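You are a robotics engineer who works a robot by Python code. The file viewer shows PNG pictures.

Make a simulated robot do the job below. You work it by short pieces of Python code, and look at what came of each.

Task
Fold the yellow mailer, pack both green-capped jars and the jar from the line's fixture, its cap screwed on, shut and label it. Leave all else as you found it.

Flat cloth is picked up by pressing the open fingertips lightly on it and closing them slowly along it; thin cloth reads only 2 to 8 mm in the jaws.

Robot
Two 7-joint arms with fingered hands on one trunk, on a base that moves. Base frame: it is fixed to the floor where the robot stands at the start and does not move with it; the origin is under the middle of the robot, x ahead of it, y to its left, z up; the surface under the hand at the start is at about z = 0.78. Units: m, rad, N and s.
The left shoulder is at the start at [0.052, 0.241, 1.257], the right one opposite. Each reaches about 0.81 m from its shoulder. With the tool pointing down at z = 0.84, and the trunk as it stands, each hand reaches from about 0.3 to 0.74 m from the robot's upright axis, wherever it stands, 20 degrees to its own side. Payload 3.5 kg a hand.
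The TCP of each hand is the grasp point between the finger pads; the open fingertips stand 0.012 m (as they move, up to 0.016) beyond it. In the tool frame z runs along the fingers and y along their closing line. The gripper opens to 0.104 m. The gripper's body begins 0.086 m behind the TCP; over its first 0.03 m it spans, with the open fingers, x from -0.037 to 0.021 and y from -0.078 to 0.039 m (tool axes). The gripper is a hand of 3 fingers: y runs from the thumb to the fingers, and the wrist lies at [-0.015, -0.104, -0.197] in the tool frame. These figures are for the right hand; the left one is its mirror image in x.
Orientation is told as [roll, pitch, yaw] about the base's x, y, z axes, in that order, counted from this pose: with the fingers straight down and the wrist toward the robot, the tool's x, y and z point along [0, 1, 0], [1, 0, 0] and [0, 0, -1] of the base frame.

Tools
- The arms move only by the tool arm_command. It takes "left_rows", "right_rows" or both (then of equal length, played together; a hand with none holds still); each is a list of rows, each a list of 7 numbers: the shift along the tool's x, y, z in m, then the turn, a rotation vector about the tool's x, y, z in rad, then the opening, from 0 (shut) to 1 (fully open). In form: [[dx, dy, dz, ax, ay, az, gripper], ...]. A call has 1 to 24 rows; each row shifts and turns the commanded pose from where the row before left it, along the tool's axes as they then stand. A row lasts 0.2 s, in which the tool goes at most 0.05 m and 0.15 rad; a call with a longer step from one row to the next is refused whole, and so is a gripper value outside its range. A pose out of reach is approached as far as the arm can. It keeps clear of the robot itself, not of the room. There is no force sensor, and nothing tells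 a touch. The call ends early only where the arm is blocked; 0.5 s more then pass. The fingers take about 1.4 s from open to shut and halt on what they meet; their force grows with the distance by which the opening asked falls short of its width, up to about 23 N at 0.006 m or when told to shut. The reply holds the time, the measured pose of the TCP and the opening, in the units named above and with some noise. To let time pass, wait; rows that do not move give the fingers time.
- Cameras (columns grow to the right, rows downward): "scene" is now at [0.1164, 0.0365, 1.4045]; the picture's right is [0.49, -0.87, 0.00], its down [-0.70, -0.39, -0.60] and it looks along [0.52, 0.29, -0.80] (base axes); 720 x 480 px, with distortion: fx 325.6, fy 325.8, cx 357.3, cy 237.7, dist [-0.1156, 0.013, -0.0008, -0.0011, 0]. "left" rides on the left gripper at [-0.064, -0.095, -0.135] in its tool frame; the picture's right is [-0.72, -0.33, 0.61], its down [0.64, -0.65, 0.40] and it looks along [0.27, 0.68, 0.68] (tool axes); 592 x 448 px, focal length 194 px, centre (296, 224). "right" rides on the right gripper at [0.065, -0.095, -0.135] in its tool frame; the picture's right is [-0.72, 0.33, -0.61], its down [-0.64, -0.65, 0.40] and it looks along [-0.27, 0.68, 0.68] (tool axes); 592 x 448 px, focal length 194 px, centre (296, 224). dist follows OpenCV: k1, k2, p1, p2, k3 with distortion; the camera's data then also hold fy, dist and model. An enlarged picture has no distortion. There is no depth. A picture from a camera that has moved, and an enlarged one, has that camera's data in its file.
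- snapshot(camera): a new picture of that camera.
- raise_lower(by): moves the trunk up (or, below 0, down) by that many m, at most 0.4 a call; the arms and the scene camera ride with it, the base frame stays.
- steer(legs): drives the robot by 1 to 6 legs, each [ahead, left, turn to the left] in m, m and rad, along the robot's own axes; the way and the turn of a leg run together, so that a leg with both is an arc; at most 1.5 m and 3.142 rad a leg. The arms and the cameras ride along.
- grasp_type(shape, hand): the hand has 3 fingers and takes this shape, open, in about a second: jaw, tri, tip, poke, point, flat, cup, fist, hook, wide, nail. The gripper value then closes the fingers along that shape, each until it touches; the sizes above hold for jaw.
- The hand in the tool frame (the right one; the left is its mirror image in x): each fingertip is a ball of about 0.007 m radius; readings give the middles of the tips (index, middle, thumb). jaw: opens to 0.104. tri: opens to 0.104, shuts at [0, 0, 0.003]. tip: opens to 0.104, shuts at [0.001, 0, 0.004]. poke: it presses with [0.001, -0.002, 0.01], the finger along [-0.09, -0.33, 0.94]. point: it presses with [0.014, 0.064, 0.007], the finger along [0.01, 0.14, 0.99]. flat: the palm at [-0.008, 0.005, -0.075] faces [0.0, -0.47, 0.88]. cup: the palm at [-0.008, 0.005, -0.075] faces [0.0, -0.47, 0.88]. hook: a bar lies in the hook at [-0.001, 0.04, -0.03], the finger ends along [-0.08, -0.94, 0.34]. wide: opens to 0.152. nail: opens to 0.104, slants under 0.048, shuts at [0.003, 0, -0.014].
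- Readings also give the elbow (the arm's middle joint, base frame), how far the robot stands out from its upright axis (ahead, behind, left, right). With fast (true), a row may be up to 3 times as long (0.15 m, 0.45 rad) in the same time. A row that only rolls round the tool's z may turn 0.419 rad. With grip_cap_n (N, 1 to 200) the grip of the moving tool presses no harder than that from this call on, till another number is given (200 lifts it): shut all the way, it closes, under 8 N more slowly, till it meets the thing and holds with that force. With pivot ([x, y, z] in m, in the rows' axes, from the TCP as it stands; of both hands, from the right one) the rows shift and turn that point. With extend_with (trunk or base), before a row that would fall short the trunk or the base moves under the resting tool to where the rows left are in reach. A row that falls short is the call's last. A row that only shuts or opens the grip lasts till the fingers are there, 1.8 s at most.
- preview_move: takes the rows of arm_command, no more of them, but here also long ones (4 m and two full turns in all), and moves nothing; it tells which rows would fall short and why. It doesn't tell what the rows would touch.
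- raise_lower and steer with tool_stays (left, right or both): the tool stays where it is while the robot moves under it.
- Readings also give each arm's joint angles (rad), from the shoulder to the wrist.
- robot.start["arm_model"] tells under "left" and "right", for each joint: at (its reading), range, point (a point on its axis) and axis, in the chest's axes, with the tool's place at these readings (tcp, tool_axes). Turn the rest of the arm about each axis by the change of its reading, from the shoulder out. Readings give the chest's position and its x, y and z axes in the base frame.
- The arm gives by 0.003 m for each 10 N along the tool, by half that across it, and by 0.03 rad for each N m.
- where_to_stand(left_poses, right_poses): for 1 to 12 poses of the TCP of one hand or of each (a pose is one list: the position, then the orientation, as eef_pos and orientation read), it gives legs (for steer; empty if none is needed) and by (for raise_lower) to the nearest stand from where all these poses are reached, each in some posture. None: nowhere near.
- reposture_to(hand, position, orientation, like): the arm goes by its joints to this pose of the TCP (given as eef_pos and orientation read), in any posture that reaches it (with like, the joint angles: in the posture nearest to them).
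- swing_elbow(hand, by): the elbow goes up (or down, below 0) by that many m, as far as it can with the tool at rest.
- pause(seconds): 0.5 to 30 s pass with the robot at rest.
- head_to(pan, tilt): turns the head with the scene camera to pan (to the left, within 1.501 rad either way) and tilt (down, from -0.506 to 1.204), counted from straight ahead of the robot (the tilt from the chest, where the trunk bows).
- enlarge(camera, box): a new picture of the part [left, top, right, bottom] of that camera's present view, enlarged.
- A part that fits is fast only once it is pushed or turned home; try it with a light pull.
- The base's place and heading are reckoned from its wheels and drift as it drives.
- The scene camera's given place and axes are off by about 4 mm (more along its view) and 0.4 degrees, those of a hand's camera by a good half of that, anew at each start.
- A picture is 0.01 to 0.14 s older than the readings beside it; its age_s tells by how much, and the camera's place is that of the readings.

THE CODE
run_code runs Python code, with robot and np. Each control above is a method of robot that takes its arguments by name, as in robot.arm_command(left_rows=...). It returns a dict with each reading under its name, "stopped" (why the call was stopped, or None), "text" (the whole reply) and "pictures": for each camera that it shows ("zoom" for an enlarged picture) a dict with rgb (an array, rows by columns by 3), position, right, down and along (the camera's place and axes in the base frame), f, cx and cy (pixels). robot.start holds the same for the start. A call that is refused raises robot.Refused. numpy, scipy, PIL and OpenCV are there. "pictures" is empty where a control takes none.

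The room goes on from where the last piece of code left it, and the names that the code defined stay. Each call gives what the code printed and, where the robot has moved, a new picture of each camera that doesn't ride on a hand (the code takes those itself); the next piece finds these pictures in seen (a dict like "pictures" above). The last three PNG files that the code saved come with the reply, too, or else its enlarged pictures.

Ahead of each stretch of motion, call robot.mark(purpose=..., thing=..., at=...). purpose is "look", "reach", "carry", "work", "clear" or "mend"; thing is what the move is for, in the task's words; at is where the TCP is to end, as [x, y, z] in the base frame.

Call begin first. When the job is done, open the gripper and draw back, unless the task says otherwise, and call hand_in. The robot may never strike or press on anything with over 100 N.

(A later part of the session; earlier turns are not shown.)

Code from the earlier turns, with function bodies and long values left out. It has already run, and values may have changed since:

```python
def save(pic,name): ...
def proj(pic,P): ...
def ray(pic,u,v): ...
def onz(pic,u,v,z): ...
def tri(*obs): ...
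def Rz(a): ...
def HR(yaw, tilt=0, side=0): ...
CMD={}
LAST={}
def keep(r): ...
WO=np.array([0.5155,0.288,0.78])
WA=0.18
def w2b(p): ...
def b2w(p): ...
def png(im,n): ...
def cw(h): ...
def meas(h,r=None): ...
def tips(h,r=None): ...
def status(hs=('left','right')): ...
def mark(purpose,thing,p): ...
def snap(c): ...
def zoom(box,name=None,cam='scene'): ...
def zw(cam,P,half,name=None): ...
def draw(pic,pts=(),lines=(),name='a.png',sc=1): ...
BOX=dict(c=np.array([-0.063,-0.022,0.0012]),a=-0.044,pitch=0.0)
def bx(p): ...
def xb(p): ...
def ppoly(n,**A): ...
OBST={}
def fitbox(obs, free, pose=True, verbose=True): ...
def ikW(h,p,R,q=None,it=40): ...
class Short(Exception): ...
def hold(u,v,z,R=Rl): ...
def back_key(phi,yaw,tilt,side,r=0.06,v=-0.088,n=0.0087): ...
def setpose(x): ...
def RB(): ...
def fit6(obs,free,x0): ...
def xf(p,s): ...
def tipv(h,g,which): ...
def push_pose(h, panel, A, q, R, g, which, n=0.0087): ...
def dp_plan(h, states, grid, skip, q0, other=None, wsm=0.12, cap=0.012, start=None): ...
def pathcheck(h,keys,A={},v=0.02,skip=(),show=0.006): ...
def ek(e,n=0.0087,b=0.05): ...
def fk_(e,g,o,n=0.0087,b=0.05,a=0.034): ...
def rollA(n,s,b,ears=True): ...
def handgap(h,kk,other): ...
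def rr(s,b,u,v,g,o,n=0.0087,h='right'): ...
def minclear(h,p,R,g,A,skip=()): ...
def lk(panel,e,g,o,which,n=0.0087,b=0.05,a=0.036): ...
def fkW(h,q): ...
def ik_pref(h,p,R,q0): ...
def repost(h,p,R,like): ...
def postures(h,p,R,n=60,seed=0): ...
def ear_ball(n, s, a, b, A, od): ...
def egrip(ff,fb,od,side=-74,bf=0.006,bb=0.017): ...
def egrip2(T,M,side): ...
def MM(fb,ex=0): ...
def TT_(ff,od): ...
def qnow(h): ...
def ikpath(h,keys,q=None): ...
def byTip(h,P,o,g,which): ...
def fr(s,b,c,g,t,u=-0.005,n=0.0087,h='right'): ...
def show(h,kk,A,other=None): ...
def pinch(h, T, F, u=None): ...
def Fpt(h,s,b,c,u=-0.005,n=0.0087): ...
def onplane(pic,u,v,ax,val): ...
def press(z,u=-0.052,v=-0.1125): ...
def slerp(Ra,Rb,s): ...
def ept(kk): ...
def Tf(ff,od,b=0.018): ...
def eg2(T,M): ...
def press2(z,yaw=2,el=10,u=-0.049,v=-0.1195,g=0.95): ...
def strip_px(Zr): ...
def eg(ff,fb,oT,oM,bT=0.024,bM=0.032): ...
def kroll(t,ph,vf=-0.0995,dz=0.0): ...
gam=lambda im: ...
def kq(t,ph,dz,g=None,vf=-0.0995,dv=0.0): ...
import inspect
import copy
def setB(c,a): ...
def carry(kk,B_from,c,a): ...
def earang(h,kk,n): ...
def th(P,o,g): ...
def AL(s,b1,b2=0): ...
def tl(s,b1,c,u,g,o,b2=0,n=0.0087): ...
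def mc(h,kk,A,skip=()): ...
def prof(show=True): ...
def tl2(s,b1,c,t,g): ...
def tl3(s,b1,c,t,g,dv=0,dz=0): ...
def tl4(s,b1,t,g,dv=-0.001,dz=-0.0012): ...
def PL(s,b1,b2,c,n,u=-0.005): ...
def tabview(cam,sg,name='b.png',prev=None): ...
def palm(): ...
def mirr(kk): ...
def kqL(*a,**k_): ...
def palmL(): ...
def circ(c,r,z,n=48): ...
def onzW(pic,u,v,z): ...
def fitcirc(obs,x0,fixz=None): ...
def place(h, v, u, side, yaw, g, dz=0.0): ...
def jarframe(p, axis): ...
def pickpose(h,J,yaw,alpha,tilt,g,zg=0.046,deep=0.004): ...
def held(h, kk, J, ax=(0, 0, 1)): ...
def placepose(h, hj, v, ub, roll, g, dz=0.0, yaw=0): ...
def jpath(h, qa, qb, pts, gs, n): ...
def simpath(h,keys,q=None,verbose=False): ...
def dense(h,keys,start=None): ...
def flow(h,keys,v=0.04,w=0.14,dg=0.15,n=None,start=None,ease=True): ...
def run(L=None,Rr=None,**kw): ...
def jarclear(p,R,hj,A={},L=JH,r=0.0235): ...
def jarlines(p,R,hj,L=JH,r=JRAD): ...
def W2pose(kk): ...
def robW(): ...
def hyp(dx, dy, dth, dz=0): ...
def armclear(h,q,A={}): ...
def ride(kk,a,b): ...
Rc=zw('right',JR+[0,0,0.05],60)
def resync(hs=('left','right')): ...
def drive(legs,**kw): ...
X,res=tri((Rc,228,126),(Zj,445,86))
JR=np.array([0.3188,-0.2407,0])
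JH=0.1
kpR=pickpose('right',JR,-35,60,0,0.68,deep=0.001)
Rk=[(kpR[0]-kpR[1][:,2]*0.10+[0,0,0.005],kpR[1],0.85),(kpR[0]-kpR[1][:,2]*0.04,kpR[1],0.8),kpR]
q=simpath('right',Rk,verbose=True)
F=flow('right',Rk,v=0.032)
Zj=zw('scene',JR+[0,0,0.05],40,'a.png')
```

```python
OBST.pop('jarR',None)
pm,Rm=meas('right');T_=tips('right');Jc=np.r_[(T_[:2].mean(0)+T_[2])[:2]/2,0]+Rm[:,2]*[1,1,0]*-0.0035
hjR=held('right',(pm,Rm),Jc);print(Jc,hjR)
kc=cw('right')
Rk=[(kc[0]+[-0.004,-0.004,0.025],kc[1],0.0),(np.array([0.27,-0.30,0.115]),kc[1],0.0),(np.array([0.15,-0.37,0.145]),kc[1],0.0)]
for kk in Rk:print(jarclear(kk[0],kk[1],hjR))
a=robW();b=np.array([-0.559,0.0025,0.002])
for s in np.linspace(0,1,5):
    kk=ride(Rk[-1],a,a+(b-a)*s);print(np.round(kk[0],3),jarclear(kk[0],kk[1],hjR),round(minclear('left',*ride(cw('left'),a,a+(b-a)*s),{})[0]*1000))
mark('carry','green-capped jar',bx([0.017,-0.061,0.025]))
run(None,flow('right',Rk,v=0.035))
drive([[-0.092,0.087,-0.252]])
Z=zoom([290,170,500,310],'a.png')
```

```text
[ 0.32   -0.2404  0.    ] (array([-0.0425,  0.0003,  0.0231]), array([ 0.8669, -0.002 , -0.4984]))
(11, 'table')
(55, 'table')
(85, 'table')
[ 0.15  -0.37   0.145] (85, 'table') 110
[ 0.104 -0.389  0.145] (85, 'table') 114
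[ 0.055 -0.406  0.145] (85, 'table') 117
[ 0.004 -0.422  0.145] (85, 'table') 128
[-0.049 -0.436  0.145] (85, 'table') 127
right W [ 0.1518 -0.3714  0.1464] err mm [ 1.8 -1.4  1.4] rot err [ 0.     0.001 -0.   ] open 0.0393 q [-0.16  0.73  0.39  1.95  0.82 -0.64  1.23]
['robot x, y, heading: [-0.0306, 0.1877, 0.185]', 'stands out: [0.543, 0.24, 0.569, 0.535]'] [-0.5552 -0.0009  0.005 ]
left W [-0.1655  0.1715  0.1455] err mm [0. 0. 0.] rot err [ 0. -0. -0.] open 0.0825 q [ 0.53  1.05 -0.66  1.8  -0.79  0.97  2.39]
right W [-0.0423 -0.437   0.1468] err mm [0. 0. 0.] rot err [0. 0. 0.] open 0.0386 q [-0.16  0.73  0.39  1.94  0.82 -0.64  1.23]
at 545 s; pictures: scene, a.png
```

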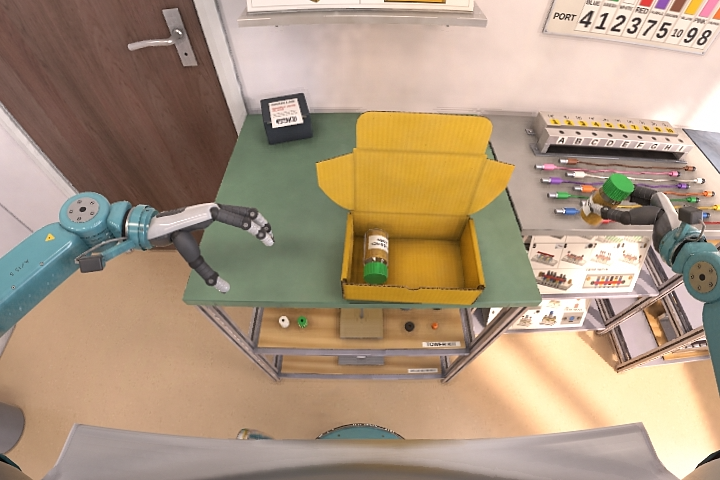

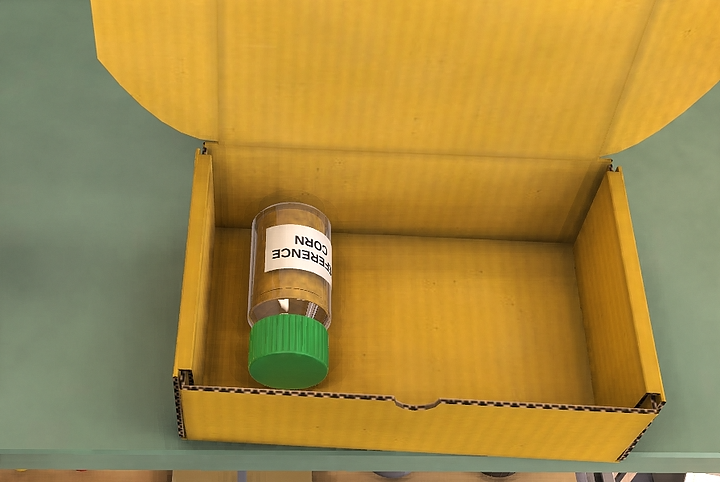

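```python
obs=[(Z,620,461,'base',(-0.0725,-0.118)),(Z,657,411,'front',(-0.144,-0.115)),(Z,184,388,'front',(-0.144,0.115)),(Z,664,403,'sideR',(-0.073,-0.191)),(Z,176,378,'sideL',(-0.073,0.191)),(Z,184,439,'base',(-0.0725,0.118)),(Z,574,242,'base',(0.0704,-0.110,0.0012)),(Z,215,226,'base',(0.0704,0.110,0.0012))]
fitbox(obs,['front'])
kpl=placepose('right',hjR,-0.061,0.063,8,0.0,dz=-0.0008)
over=(kpl[0]+[-0.014,0,0.095],kpl[1],0.0);mid=(kpl[0]+[-0.008,0.002,0.05],kpl[1],0.0)
print(postures('right',over[0],over[1],n=16)[:3],postures('right',kpl[0],kpl[1],n=16)[:2])
qa=qnow('right');qb,e,m=ikW('right',over[0],over[1],np.array([0.7,0.6,-0.6,2.1,1.0,-1.3,-0.6]),it=60);print(np.round(qb,2),e,m)
P=jpath('right',qa,qb,[cw('right')[0],[-0.085,-0.33,0.155],[-0.10,-0.22,0.148],over[0]],[0,0],16);P[-1]=over
simpath('right',P+[mid,kpl])
for kk in P[::2]+[over,mid,kpl]:print(np.round(kk[0],3),jarclear(kk[0],kk[1],hjR),np.round(minclear('right',kk[0],kk[1],0.4,{})[0]*1000))
F=flow('right',P,v=0.035);run(None,F,preview=True);
```

```text
c [-0.092  -0.0908  0.0012] a -3.0 deg {'front': np.float64(84.7)} res mm [0.4 0.6 0.5 0.9 0.5 0.  0.7 0.8]
[(np.float64(0.22), np.float64(0.3), array([ 0.7 ,  0.78, -0.7 ,  2.21,  0.91, -1.27, -0.71])), (np.float64(0.27), np.float64(0.3), array([ 0.93,  0.92, -1.  ,  2.21, -2.19,  1.09,  2.57])), (np.float64(0.28), np.float64(0.3), array([ 1.01,  0.94, -1.09,  2.21,  0.96, -1.04, -0.54]))] [(np.float64(0.11), np.float64(0.14), array([ 0.25, -0.26,  0.16,  1.99,  0.31, -1.66, -1.82])), (np.float64(0.2), np.float64(0.52), array([ 0.6 ,  0.76, -0.84,  1.99,  0.8 , -1.  , -0.82]))]
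[ 0.73  0.81 -0.75  2.21  0.92 -1.24 -0.69] 2.1140138421923272e-16 0.3036349083422385
margin 0.25 err 0.0000 maxstep 0.16 end [ 0.73  0.82 -1.    1.99  0.81 -0.91 -0.72]
[-0.051 -0.42   0.149] (89, 'table') 131.0
[-0.067 -0.386  0.153] (95, 'table') 127.0
[-0.08  -0.351  0.155] (87, 'dustR') 93.0
[-0.088 -0.315  0.155] (76, 'dustR') 68.0
[-0.095 -0.277  0.153] (57, 'dustR') 58.0
[-0.099 -0.239  0.15 ] (42, 'dustR') 54.0
[-0.1   -0.204  0.144] (28, 'dustR') 54.0
[-0.097 -0.169  0.128] (19, 'lid') 44.0
[-0.095 -0.153  0.118] (17, 'lid') 42.0
[-0.089 -0.151  0.073] (6, 'back') 14.0
[-0.081 -0.153  0.023] (-6, 'back') 4.0
21 rows; every row is in reach
at 545 s; pictures: scene
```

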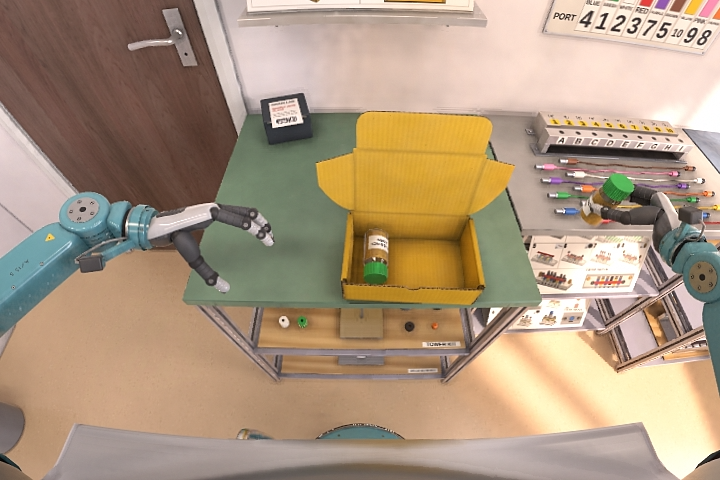

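```python
mark('carry','green-capped jar',kpl[0])
run(None,F)
Z=zoom([320,170,530,310]);draw(Z,[],jarlines(*meas('right'),hjR)+[np.vstack([q,q[:1]]) for q in(ppoly(n) for n in('base','front','back'))],'a.png',1.5)
Rc=zw('left',meas('right')[0],50);draw(Rc,[],jarlines(*meas('right'),hjR),'b.png',1.3)
```

```text
right W [-0.0961 -0.1538  0.1181] err mm [-1.5 -1.  -0.2] rot err [-0.  0.  0.] open 0.0383 q [ 0.8   0.86 -0.84  2.21  0.94 -1.18 -0.65]
at 550 s; pictures: scene, a.png, b.png
```

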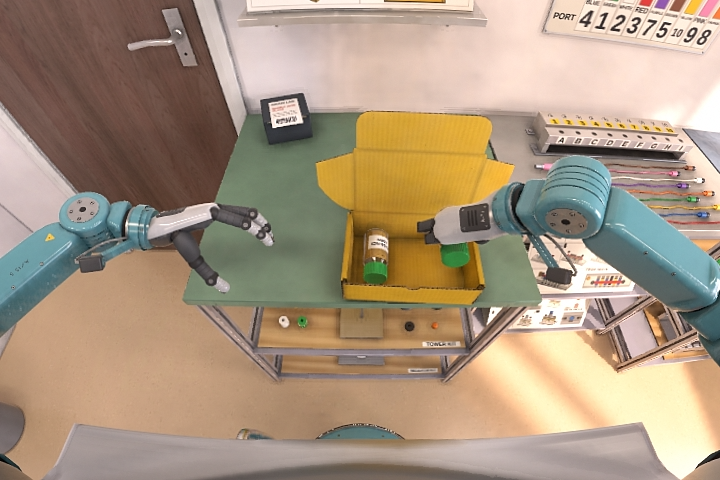

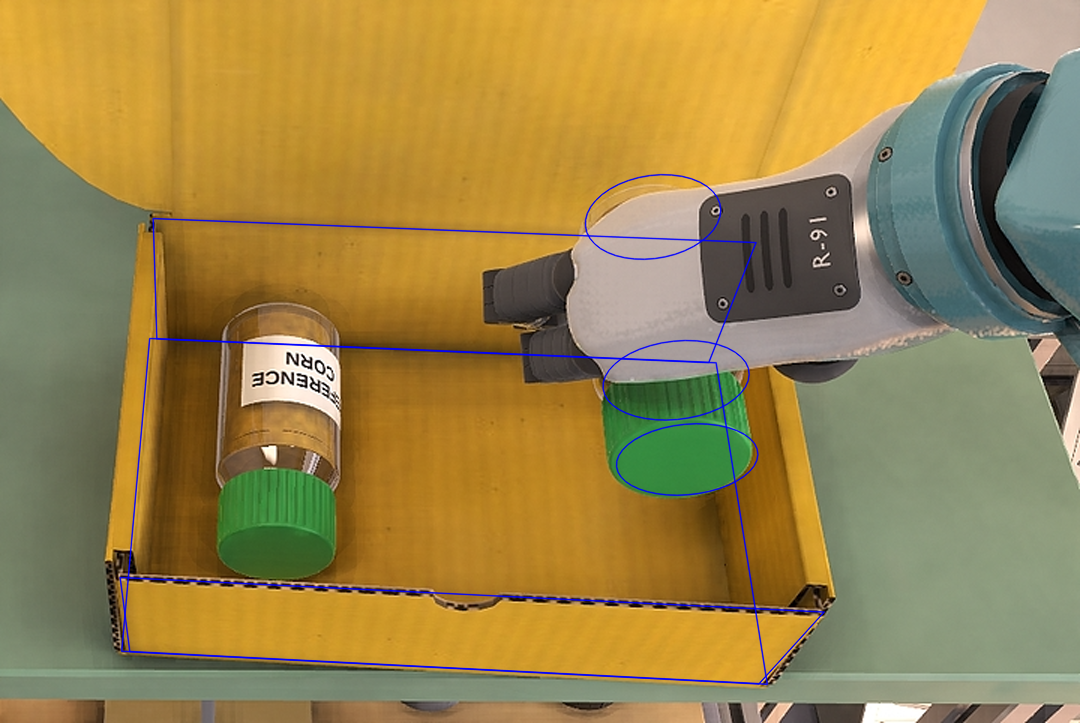

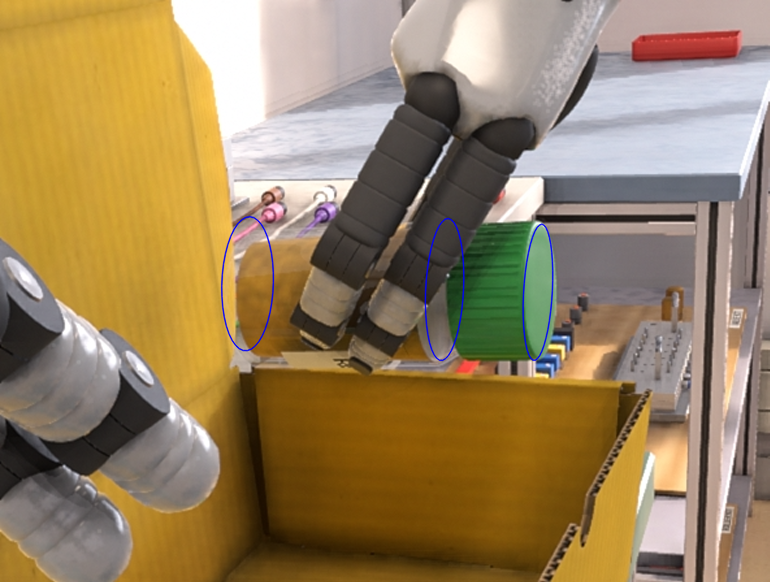

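```python
kpl=placepose('right',hjR,-0.062,0.064,8,0.0,dz=0.0005)
mid=(kpl[0]+[-0.008,0.002,0.05],kpl[1],0.0)
F=flow('right',[mid,(kpl[0]+[0,0,0.008],kpl[1],0.0)],v=0.025,ease=False)+[(kpl[0]+[0,0,0.003],kpl[1],0.0),kpl]
run(None,F)
print(np.round(xb(tips('right')),4))
kc=cw('right')
rel=[(kc[0]+[0,0.0005,0.001],kc[1],0.40),(kc[0]+[0,0.001,0.0018],kc[1],0.47),(kc[0]+[0,0.002,0.0025],kc[1],0.55)]
restR=(np.array([-0.125,-0.19,0.17]),HR(55,15,0),0.8)
up=[(kc[0]+[-0.006,0.003,0.04],kc[1],0.57),(kc[0]+[-0.018,-0.003,0.085],slerp(kc[1],restR[1],0.2),0.62),restR]
simpath('right',up);pathcheck('right',rel+up,v=0.01,show=0.001)
Z=zoom([320,170,530,310],'a.png')
```

```text
right W [-0.079  -0.1539  0.0247] err mm [ 0.6 -0.1  0.1] rot err [ 0.002 -0.004 -0.001] open 0.0388 q [ 0.67  0.8  -0.92  1.98  0.82 -0.95 -0.78]
[[ 0.0128 -0.0368  0.0138]
 [ 0.0271 -0.0347  0.0222]
 [ 0.0182 -0.0898  0.0255]]
margin 0.27 err 0.0000 maxstep 0.40 end [ 0.58  1.16 -0.53  2.24  1.37 -0.85 -0.16]
min clearance 2 innerR:thumb2.0
at 551 s; pictures: scene, a.png
```

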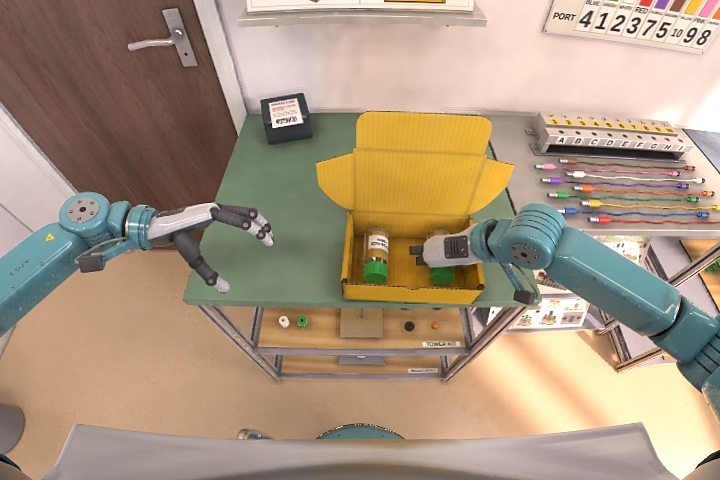

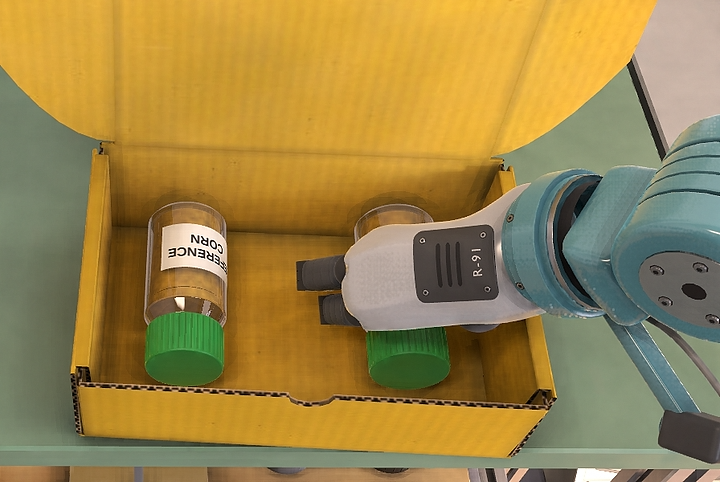

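```python
rel=[(kc[0]+[0,0.0003,-0.0008],kc[1],0.36),(kc[0]+[0,0.001,0.0],kc[1],0.45),(kc[0]+[0,0.002,0.002],kc[1],0.54)]
mark('clear','green-capped jar',restR[0])
run(None,rel+flow('right',up,v=0.035,start=rel[2]))
Z=zoom([320,170,530,310],'a.png')
Zl=zw('left',bx([0,-0.111,0.02]),40,'b.png')
```

```text
right W [-0.1277 -0.1904  0.169 ] err mm [-2.7 -0.4 -1. ] rot err [ 0.    -0.    -0.001] open 0.0841 q [ 0.53  1.14 -0.48  2.26  1.36 -0.88 -0.16]
at 554 s; pictures: scene, a.png, b.png
```

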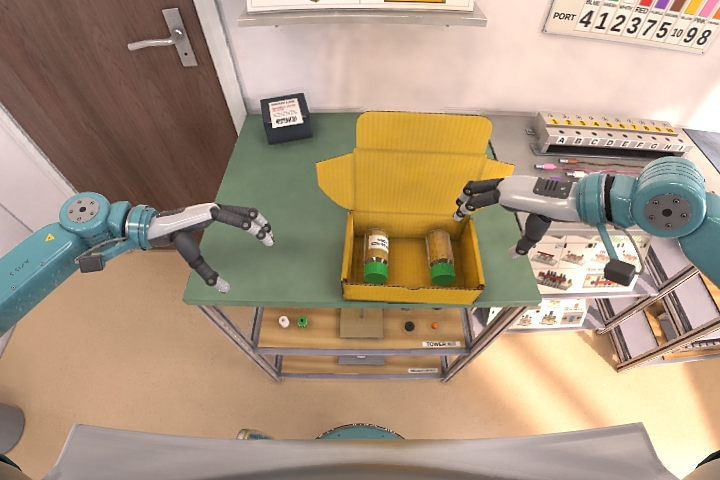

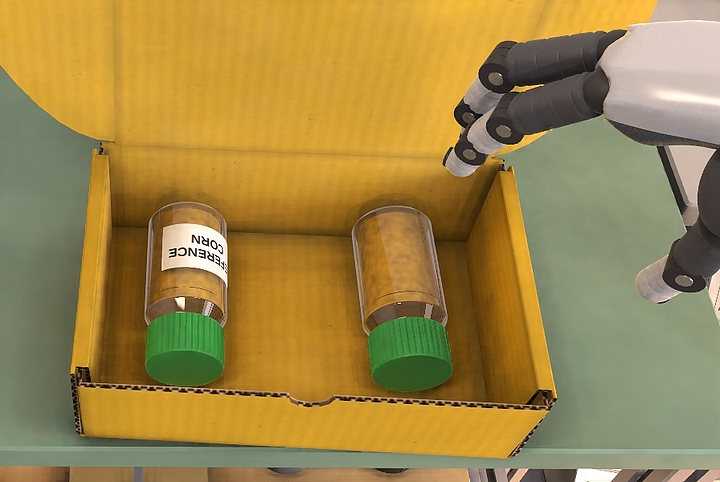

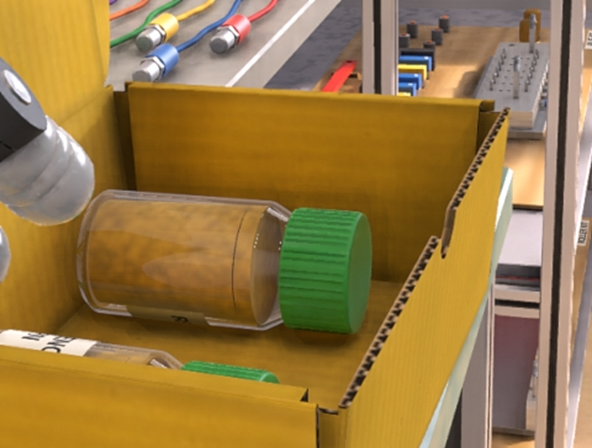

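```python
a=snap('left');b=snap('right');png(np.hstack([a['rgb'],b['rgb']]).astype(np.uint8),'a.png')
# old hand camera pictures that look behind the robot
best=[]
for k_,v_ in list(globals().items()):
    if isinstance(v_,dict) and 'rgb' in v_ and 'along' in v_:
        d=Rz(-WA)@np.array(v_['along'])
        if v_['f']<260: best.append((round(d[0],2),k_,np.round(d,2)))
print(sorted(best,key=lambda x:x[0])[:6])
```

```text
[(np.float64(0.33), 'pr0', array([ 0.33,  0.94, -0.11])), (np.float64(0.37), 'L5', array([ 0.37, -0.65, -0.67])), (np.float64(0.37), 'a', array([ 0.37, -0.87, -0.33])), (np.float64(0.4), 'L2', array([ 0.4 , -0.73, -0.55])), (np.float64(0.4), 'L3', array([ 0.4 , -0.73, -0.55])), (np.float64(0.41), 'L4', array([ 0.41, -0.74, -0.54]))]
at 554 s; pictures: a.png
```

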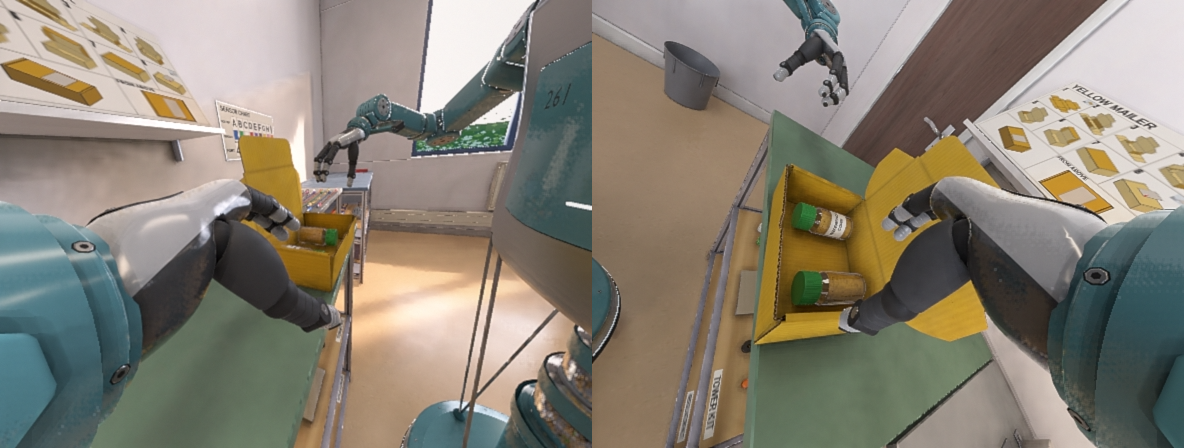

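```python
mark('look','jar from the line\'s fixture',cw('right')[0])
keep(robot.head_to(pan=-1.45,tilt=0.45))
S1=snap('scene');save(S1,'a.png')
mark('reach','jar from the line\'s fixture',[-1.1,-0.4,0.17])
drive([[-0.17,-0.05,-0.75]])
```

```text
['robot x, y, heading: [-0.207, 0.1726, -0.574]', 'stands out: [0.48, 0.24, 0.569, 0.585]'] [-0.7315  0.0158 -0.754 ]
left W [-0.3288 -0.1257  0.1449] err mm [0. 0. 0.] rot err [ 0.  0. -0.] open 0.0825 q [ 0.53  1.05 -0.66  1.8  -0.79  0.97  2.39]
right W [-0.5493 -0.4163  0.1698] err mm [0. 0. 0.] rot err [ 0. -0. -0.] open 0.0841 q [ 0.53  1.14 -0.48  2.25  1.36 -0.88 -0.16]
at 559 s; pictures: scene, a.png
```

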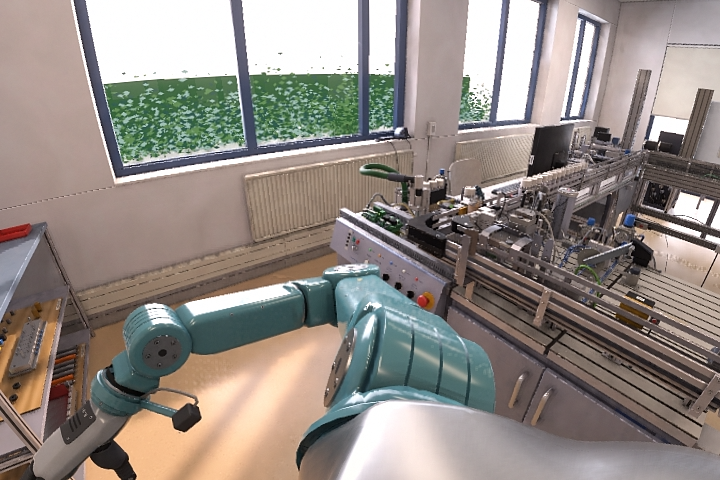

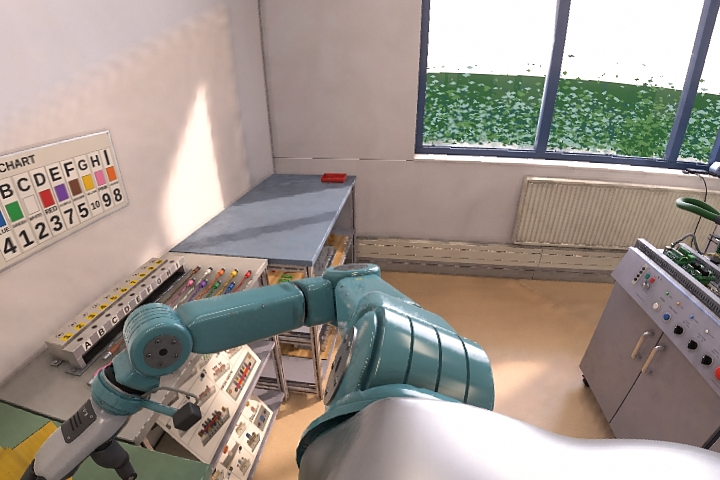

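```python
Za=zoom([350,140,560,280],'a.png');Zb=zoom([480,160,720,320],'b.png');Zc=zoom([540,270,720,450],'c.png');S2=snap('scene')
```

```text
at 559 s; pictures: a.png, b.png, c.png
```

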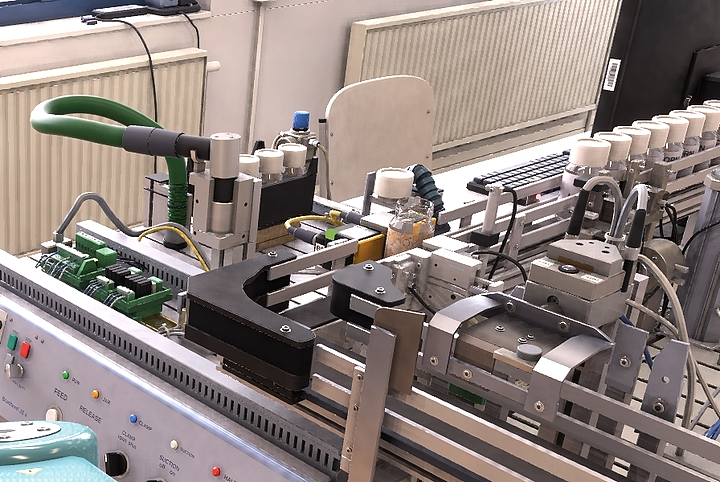

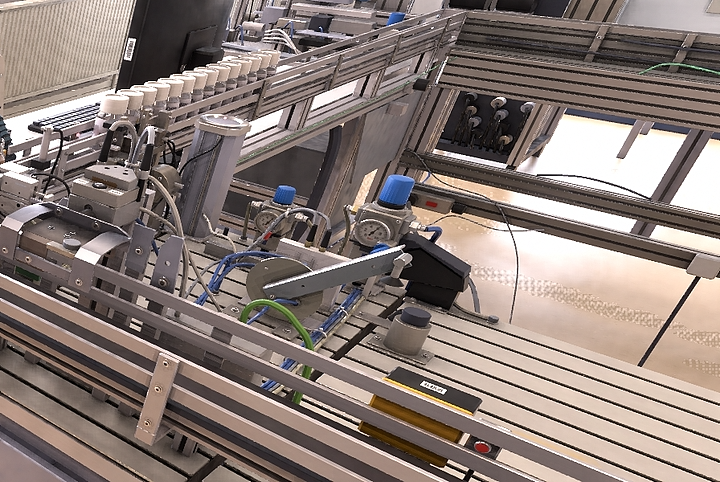

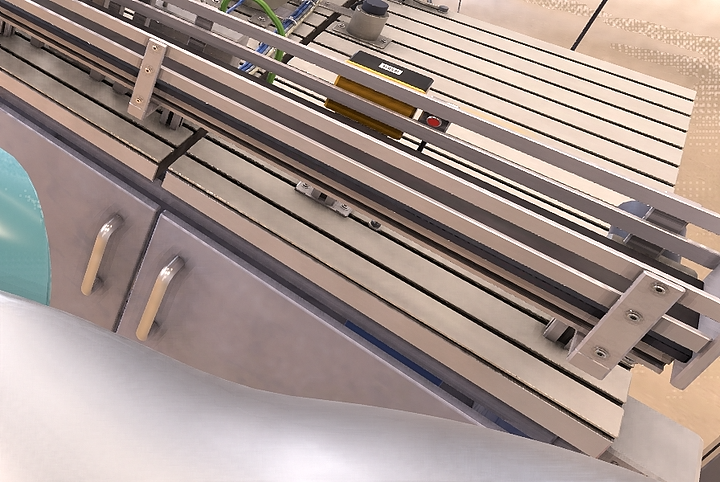

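```python
Za=zoom([435,178,515,232],'a.png');Zb=zoom([335,215,455,320],'b.png');Zc=zoom([385,165,465,220],'c.png')
for z in(0.8,0.85,0.9,0.95):print(z,np.round(b2w(onz(S2,470,207,z)),3))
print('floor',[np.round(b2w(onz(S1,*p,0)),3) for p in[(583,384),(612,438)]])
```

```text
0.8 [-2.066 -1.009  0.02 ]
0.85 [-1.949 -0.93   0.07 ]
0.9 [-1.832 -0.85   0.12 ]
0.95 [-1.714 -0.771  0.17 ]
floor [array([-1.489, -1.284, -0.78 ]), array([-1.498, -0.971, -0.78 ])]
at 559 s; pictures: a.png, b.png, c.png
```

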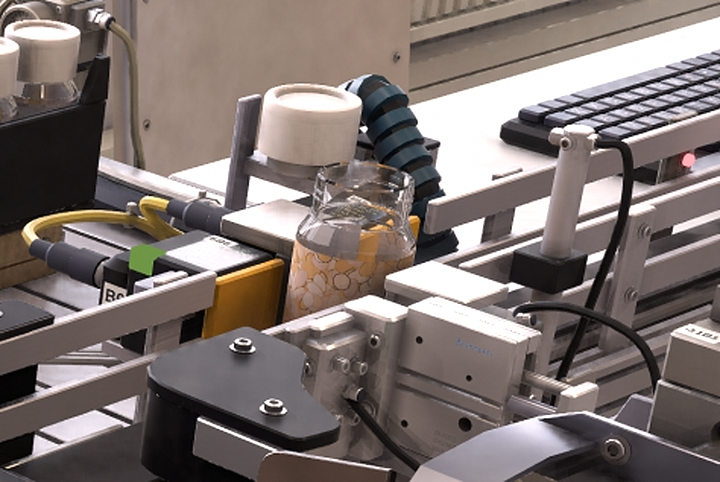

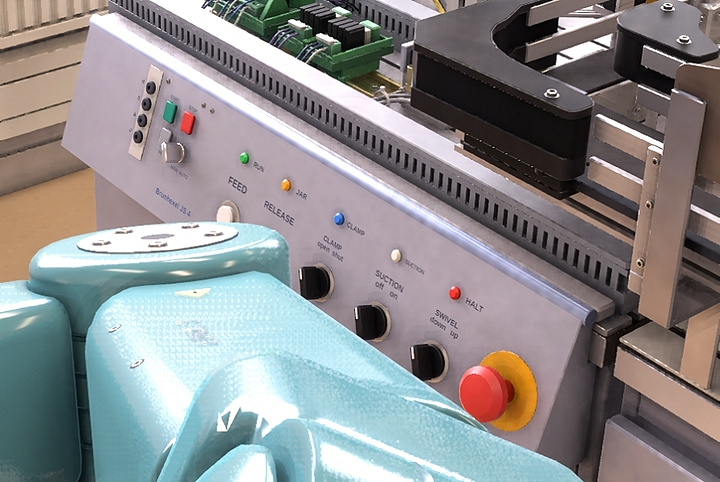

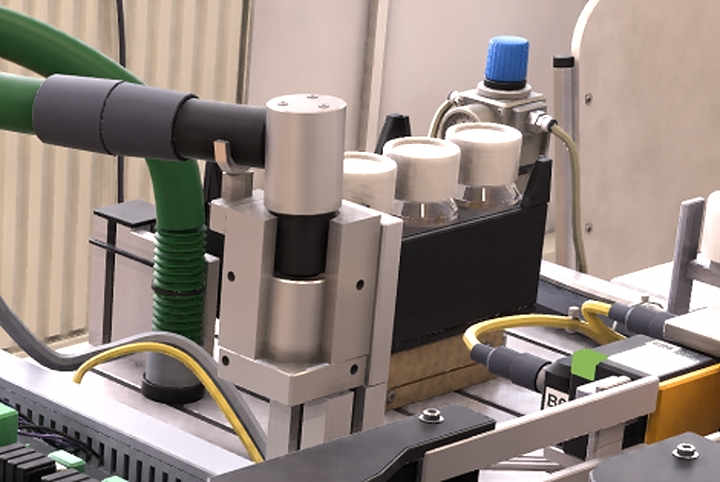

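```python
def leg(a,b):
    dth=b[2]-a[2];d=Rz(-(a[2]+dth/2))@np.r_[np.array(b[:2])-a[:2],0];s=np.sinc(dth/2/np.pi);return [d[0]/s,d[1]/s,dth]
mark('reach','jar from the line\'s fixture',[-1.35,-0.65,0.32])
r=keep(robot.raise_lower(by=0.15));resync();status();print(LAST['chest position'],LAST['stands out'])
a=robW();m_=np.array([-0.80,-0.42,-1.75]);b=np.array([-0.93,-0.82,-np.pi])
legs=[leg(a,m_),leg(m_,b)];print(np.round(legs,3))
drive(legs)
keep(robot.head_to(pan=0.0,tilt=0.65));S3=snap('scene')
```

```text
left W [-0.3288 -0.1272  0.294 ] err mm [0. 0. 0.] rot err [ 0.  0. -0.] open 0.0825 q [ 0.7   1.03 -0.93  1.64 -0.67  0.97  2.3 ]
right W [-0.5491 -0.4155  0.3176] err mm [0. 0. 0.] rot err [ 0. -0. -0.] open 0.0841 q [ 0.55  1.04 -0.53  2.12  1.38 -0.93 -0.24]
[-0.1913, 0.1655, 1.3341] [0.481, 0.24, 0.56, 0.571]
[[ 0.409 -0.21  -0.996]
 [ 0.387  0.243 -1.392]]
['robot x, y, heading: [-0.2384, -0.6721, -2.971]', 'stands out: [0.481, 0.24, 0.561, 0.571]', 'cut short: leg 2'] [-0.9136 -0.8096 -3.151 ]
left W [-1.3027 -0.9757  0.2951] err mm [0. 0. 0.] rot err [ 0.  0. -0.] open 0.0825 q [ 0.7   1.03 -0.93  1.65 -0.67  0.97  2.3 ]
right W [-1.3377 -0.6133  0.3186] err mm [0. 0. 0.] rot err [-0. -0. -0.] open 0.0841 q [ 0.56  1.04 -0.54  2.12  1.38 -0.94 -0.23]
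at 570 s; pictures: scene
```

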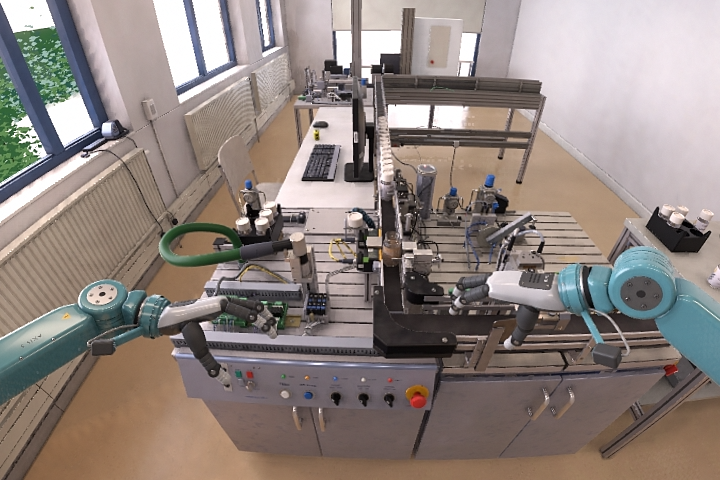

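```python
print(LAST['text'])
Za=zoom([335,195,445,290],'a.png');Zb=zoom([225,355,445,425],'b.png');Zc=zoom([290,170,500,370],'c.png')
```

```text
time_s: 569.8
left_eef_pos: [-0.5915, -0.9049, 1.0753]
left_orientation: [-0.779, -0.424, 2.451]
left_opening: 0.0825
left_shape: jaw
left_fingertips: [[-0.0056, 0.0474, 0.0035], [0.0107, 0.0475, 0.0044], [0.0001, -0.0501, 0.0041]]
left_joint angles: [0.7, 1.031, -0.929, 1.646, -0.67, 0.97, 2.3]
left_elbow: [-0.3068, -1.1755, 1.2041]
right_eef_pos: [-0.6907, -0.5546, 1.0987]
right_orientation: [0.0, -0.257, -2.01]
right_opening: 0.0841
right_shape: jaw
right_fingertips: [[0.0059, 0.0491, 0.0033], [-0.0113, 0.0488, 0.0046], [0.0003, -0.0509, 0.0027]]
right_joint angles: [0.555, 1.044, -0.538, 2.117, 1.377, -0.942, -0.232]
right_elbow: [-0.4552, -0.2081, 1.2032]
trunk travel left (down, up): [-0.429, 0.325]
robot x, y, heading: [-0.2385, -0.6722, -2.973]
stands out: [0.48, 0.24, 0.561, 0.571]
chest position: [-0.2518, -0.6737, 1.3339]
chest axes: [[-0.9839, -0.1724, -0.0478], [0.1726, -0.985, 0.0], [-0.0471, -0.0082, 0.9989]]
head pan, tilt: [0.0, 0.649]
at 570 s; pictures: a.png, b.png, c.png
```

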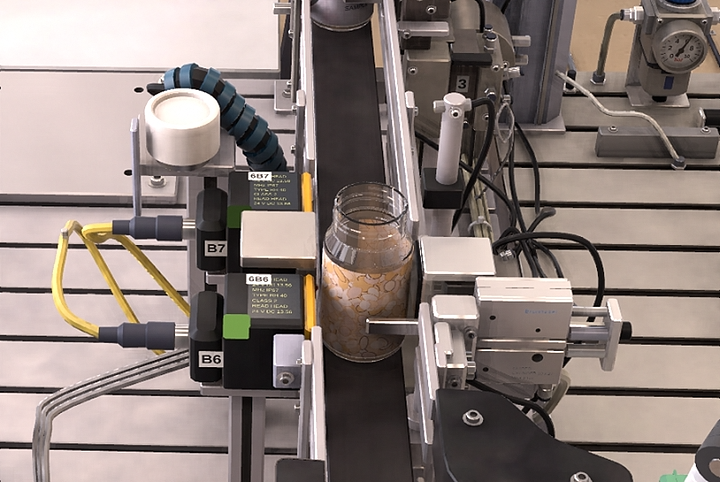

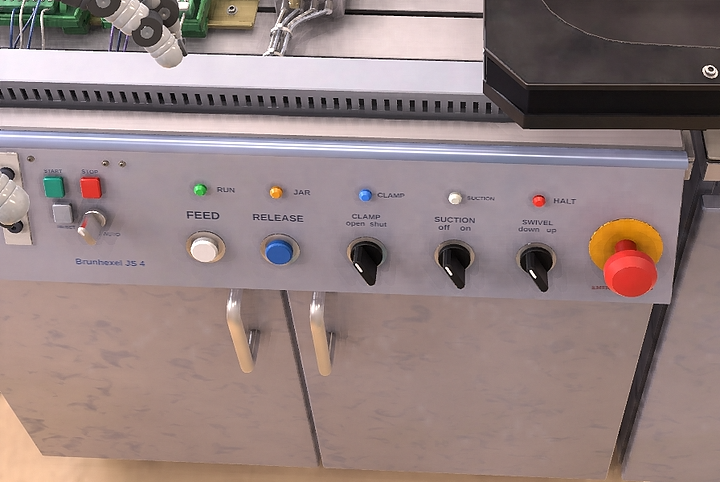

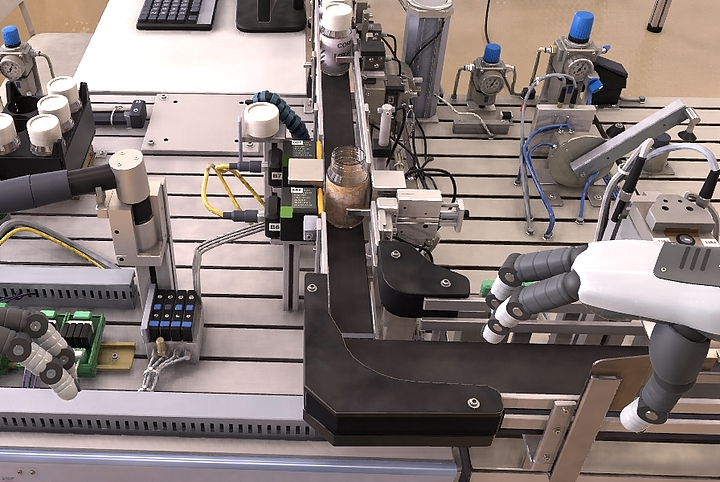

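```python
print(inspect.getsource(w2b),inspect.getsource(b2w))
Zs=zoom([345,205,417,275],'a.png');Zp=zoom([325,372,405,412],'b.png')
Lc=snap('left');Rc=snap('right');png(np.hstack([Lc['rgb'],Rc['rgb']]).astype(np.uint8),'c.png')
```

```text
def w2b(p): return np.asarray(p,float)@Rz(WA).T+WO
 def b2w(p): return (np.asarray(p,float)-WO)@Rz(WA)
at 570 s; pictures: a.png, b.png, c.png
```

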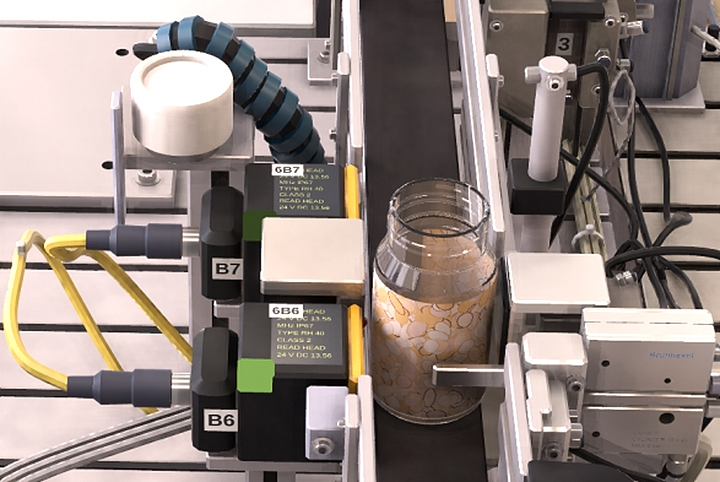

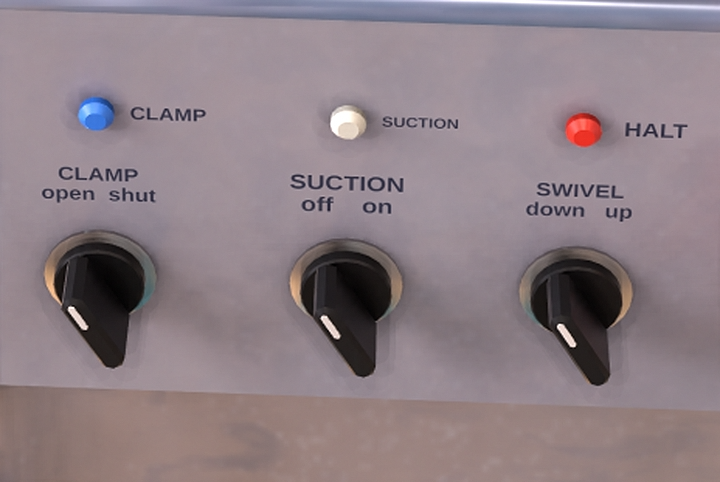

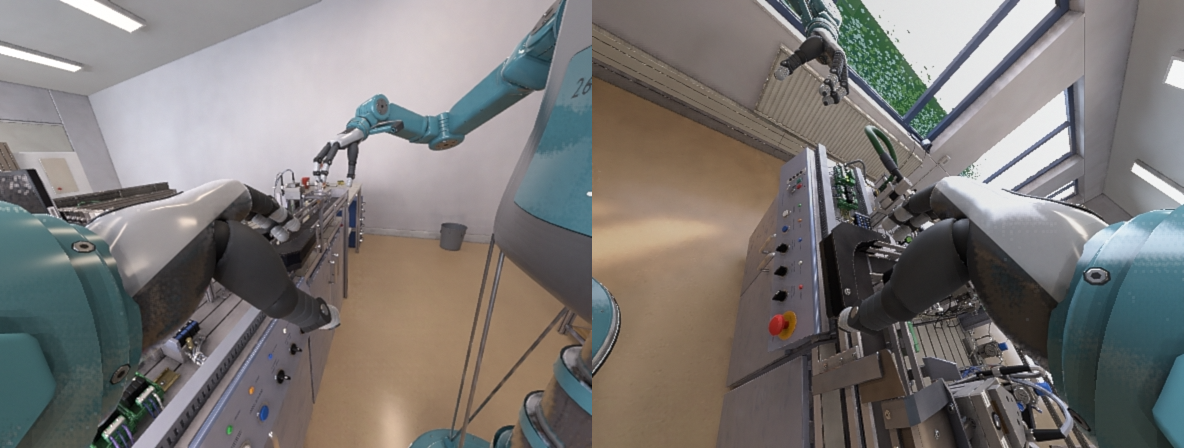

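```python
def T2(*obs):
    X,res=tri(*obs);return np.round(b2w(X),4),res
f_=80/720
def old(u,v): return (435+u*f_,178+v*f_)
print('mouth',T2((Zs,440,207),(S2,*old(365,177))))
print('cap top',T2((Zs,183,82),(S2,*old(312,98))))
print('left jaw near-left top',T2((Zs,262,288),(S2,*old(221,217))))
print('post top',T2((Zs,552,65),(S2,*old(574,131))))
o,d=ray(Zs,432,330);print('by size',b2w(o+d*0.0455*Zs['f']/125))
print('cam',b2w(Zs['position']))
g_=120/720
print('clamp knob',T2((Zp,100,275),(S2,335+318*g_,215+283*g_)))
print('estop',T2((S3,418,402),(S2,335+480*g_,215+392*g_)))
print('cabinet foot',[np.round(b2w(onz(S3,*p,0.0)),3) for p in[(240,452),(412,458),(600,447)]])
```

```text
mouth (array([-1.6737, -0.7232,  0.2321]), [0.0051, 0.0051])
cap top (array([-1.7705, -0.8181,  0.2223]), [0.0059, 0.0059])
left jaw near-left top (array([-1.6733, -0.7876,  0.1959]), [0.0041, 0.0041])
post top (array([-1.738 , -0.6758,  0.2517]), [0.005, 0.005])
by size [-1.6414 -0.7255  0.2066]
cam [-1.0223 -0.8066  0.7265]
clamp knob (array([-1.3842, -0.8568,  0.005 ]), [0.0084, 0.0084])
estop (array([-1.3469, -0.68  ,  0.0389]), [0.0032, 0.0032])
cabinet foot [array([-1.496, -1.317, -0.78 ]), array([-1.48 , -0.589, -0.78 ]), array([-1.459,  0.259, -0.78 ])]
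at 570 s; pictures: none, as the robot has not moved
```

```python
Rz1=zoom([240,110,400,300],'a.png','right');Lz1=zoom([240,140,380,290],'b.png','left');Sz1=zoom([150,170,420,350],'c.png')
print(proj(Rc,w2b([-1.66,-0.725,0.23])),proj(Lc,w2b([-1.66,-0.725,0.23])))
```

```text
[[342.186  248.0306]] [[214.4443 220.598 ]]
at 570 s; pictures: a.png, b.png, c.png
```

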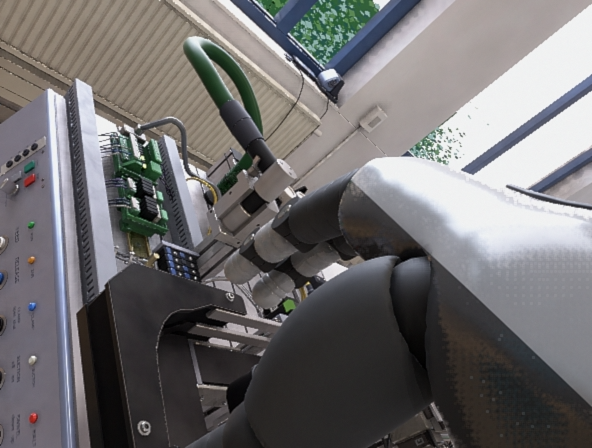

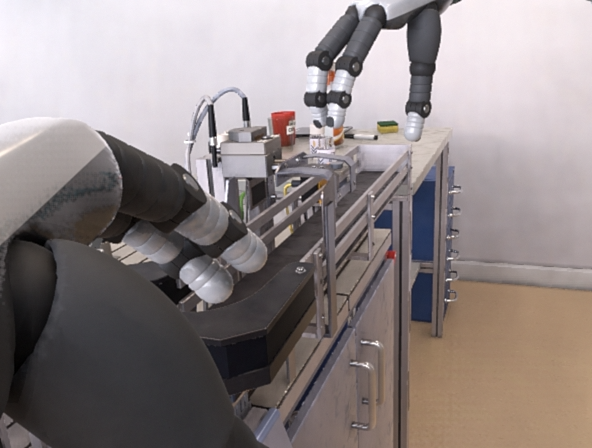

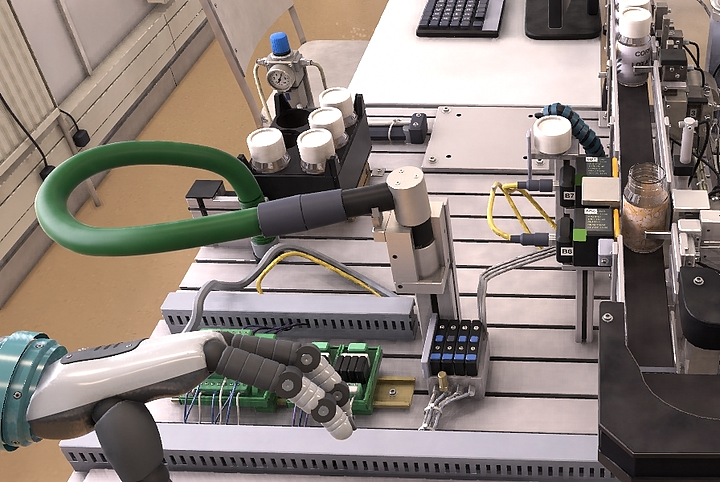

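```python
print('suction top',T2((Sz1,405,179),(Rz1,287,169)))
print('hose bend',T2((Sz1,48,205),(Rz1,193,42)))
print('corner screw far',T2((Sz1,607,317),(Rz1,230,297)))
print('corner screw near',T2((Zc,473,402),(Rz1,144,428)),T2((Zc,473,402),(Lz1,300,269)))
print('clamp knob',T2((Zp,100,275),(Rc,782-592,250)))
print('estop',T2((S3,418,402),(Rc,777-592,326)))
print('post top right',T2((Zc,600,372),(Lz1,329,180)))
print('gripper unit top',T2((Zc,688,238),(Lz1,247,130)))
```

```text
suction top (array([-1.658 , -0.9584,  0.246 ]), [0.0016, 0.0016])
hose bend (array([-1.6482, -1.3192,  0.2089]), [0.0105, 0.0105])
corner screw far (array([-1.5345, -0.7665,  0.1818]), [0.0007, 0.0007])
corner screw near (array([-1.4041, -0.6372,  0.1803]), [0.0002, 0.0002]) (array([-1.4037, -0.6382,  0.1843]), [0.0022, 0.0022])
clamp knob (array([-1.418 , -0.8665, -0.0902]), [0.004, 0.004])
estop (array([-1.3981, -0.6607, -0.0767]), [0.0004, 0.0004])
post top right (array([-1.3917, -0.5537,  0.2468]), [0.0066, 0.0066])
gripper unit top (array([-1.5169, -0.4443,  0.2787]), [0.0135, 0.0135])
at 570 s; pictures: none, as the robot has not moved
```

```python
WO_T,WA_T=np.array(WO).copy(),WA;BOX_T=copy.deepcopy(BOX)
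def setW(o,a):
    global WO,WA
    WO=np.array(o,float);WA=a
oJ=w2b([-1.69,-0.722,0]);setW(oJ,WA_T+np.pi-2*np.pi)
BOX['c']=np.array([10.,10,0.0012])
def robW(): x,y,hd=LAST['robot x, y, heading'];return np.r_[b2w([x,y,0.78])[:2],(hd-WA+np.pi)%(2*np.pi)-np.pi]
print(robW())
mark('reach','cap',[0.07,0.08,0.24])
drive([[0.22,0.0,0.0]])
keep(robot.head_to(pan=0.0,tilt=0.8));S4=snap('scene')
Zs=zw('scene',[0.02,0.02,0.19],62,'a.png')
Lc=snap('left');Rc=snap('right');png(np.hstack([Lc['rgb'],Rc['rgb']]).astype(np.uint8),'c.png')
```

```text
[-0.7763  0.0877 -0.0114]
['robot x, y, heading: [-0.4499, -0.71, -2.962]', 'stands out: [0.48, 0.24, 0.561, 0.571]'] [-0.5615  0.087  -0.0004]
left W [-0.1707  0.2545  0.2957] err mm [0. 0. 0.] rot err [-0. -0. -0.] open 0.0825 q [ 0.7   1.03 -0.93  1.65 -0.67  0.97  2.3 ]
right W [-0.135  -0.1075  0.319 ] err mm [0. 0. 0.] rot err [ 0. -0. -0.] open 0.0841 q [ 0.56  1.04 -0.54  2.12  1.38 -0.94 -0.23]
at 573 s; pictures: scene, a.png, c.png
```

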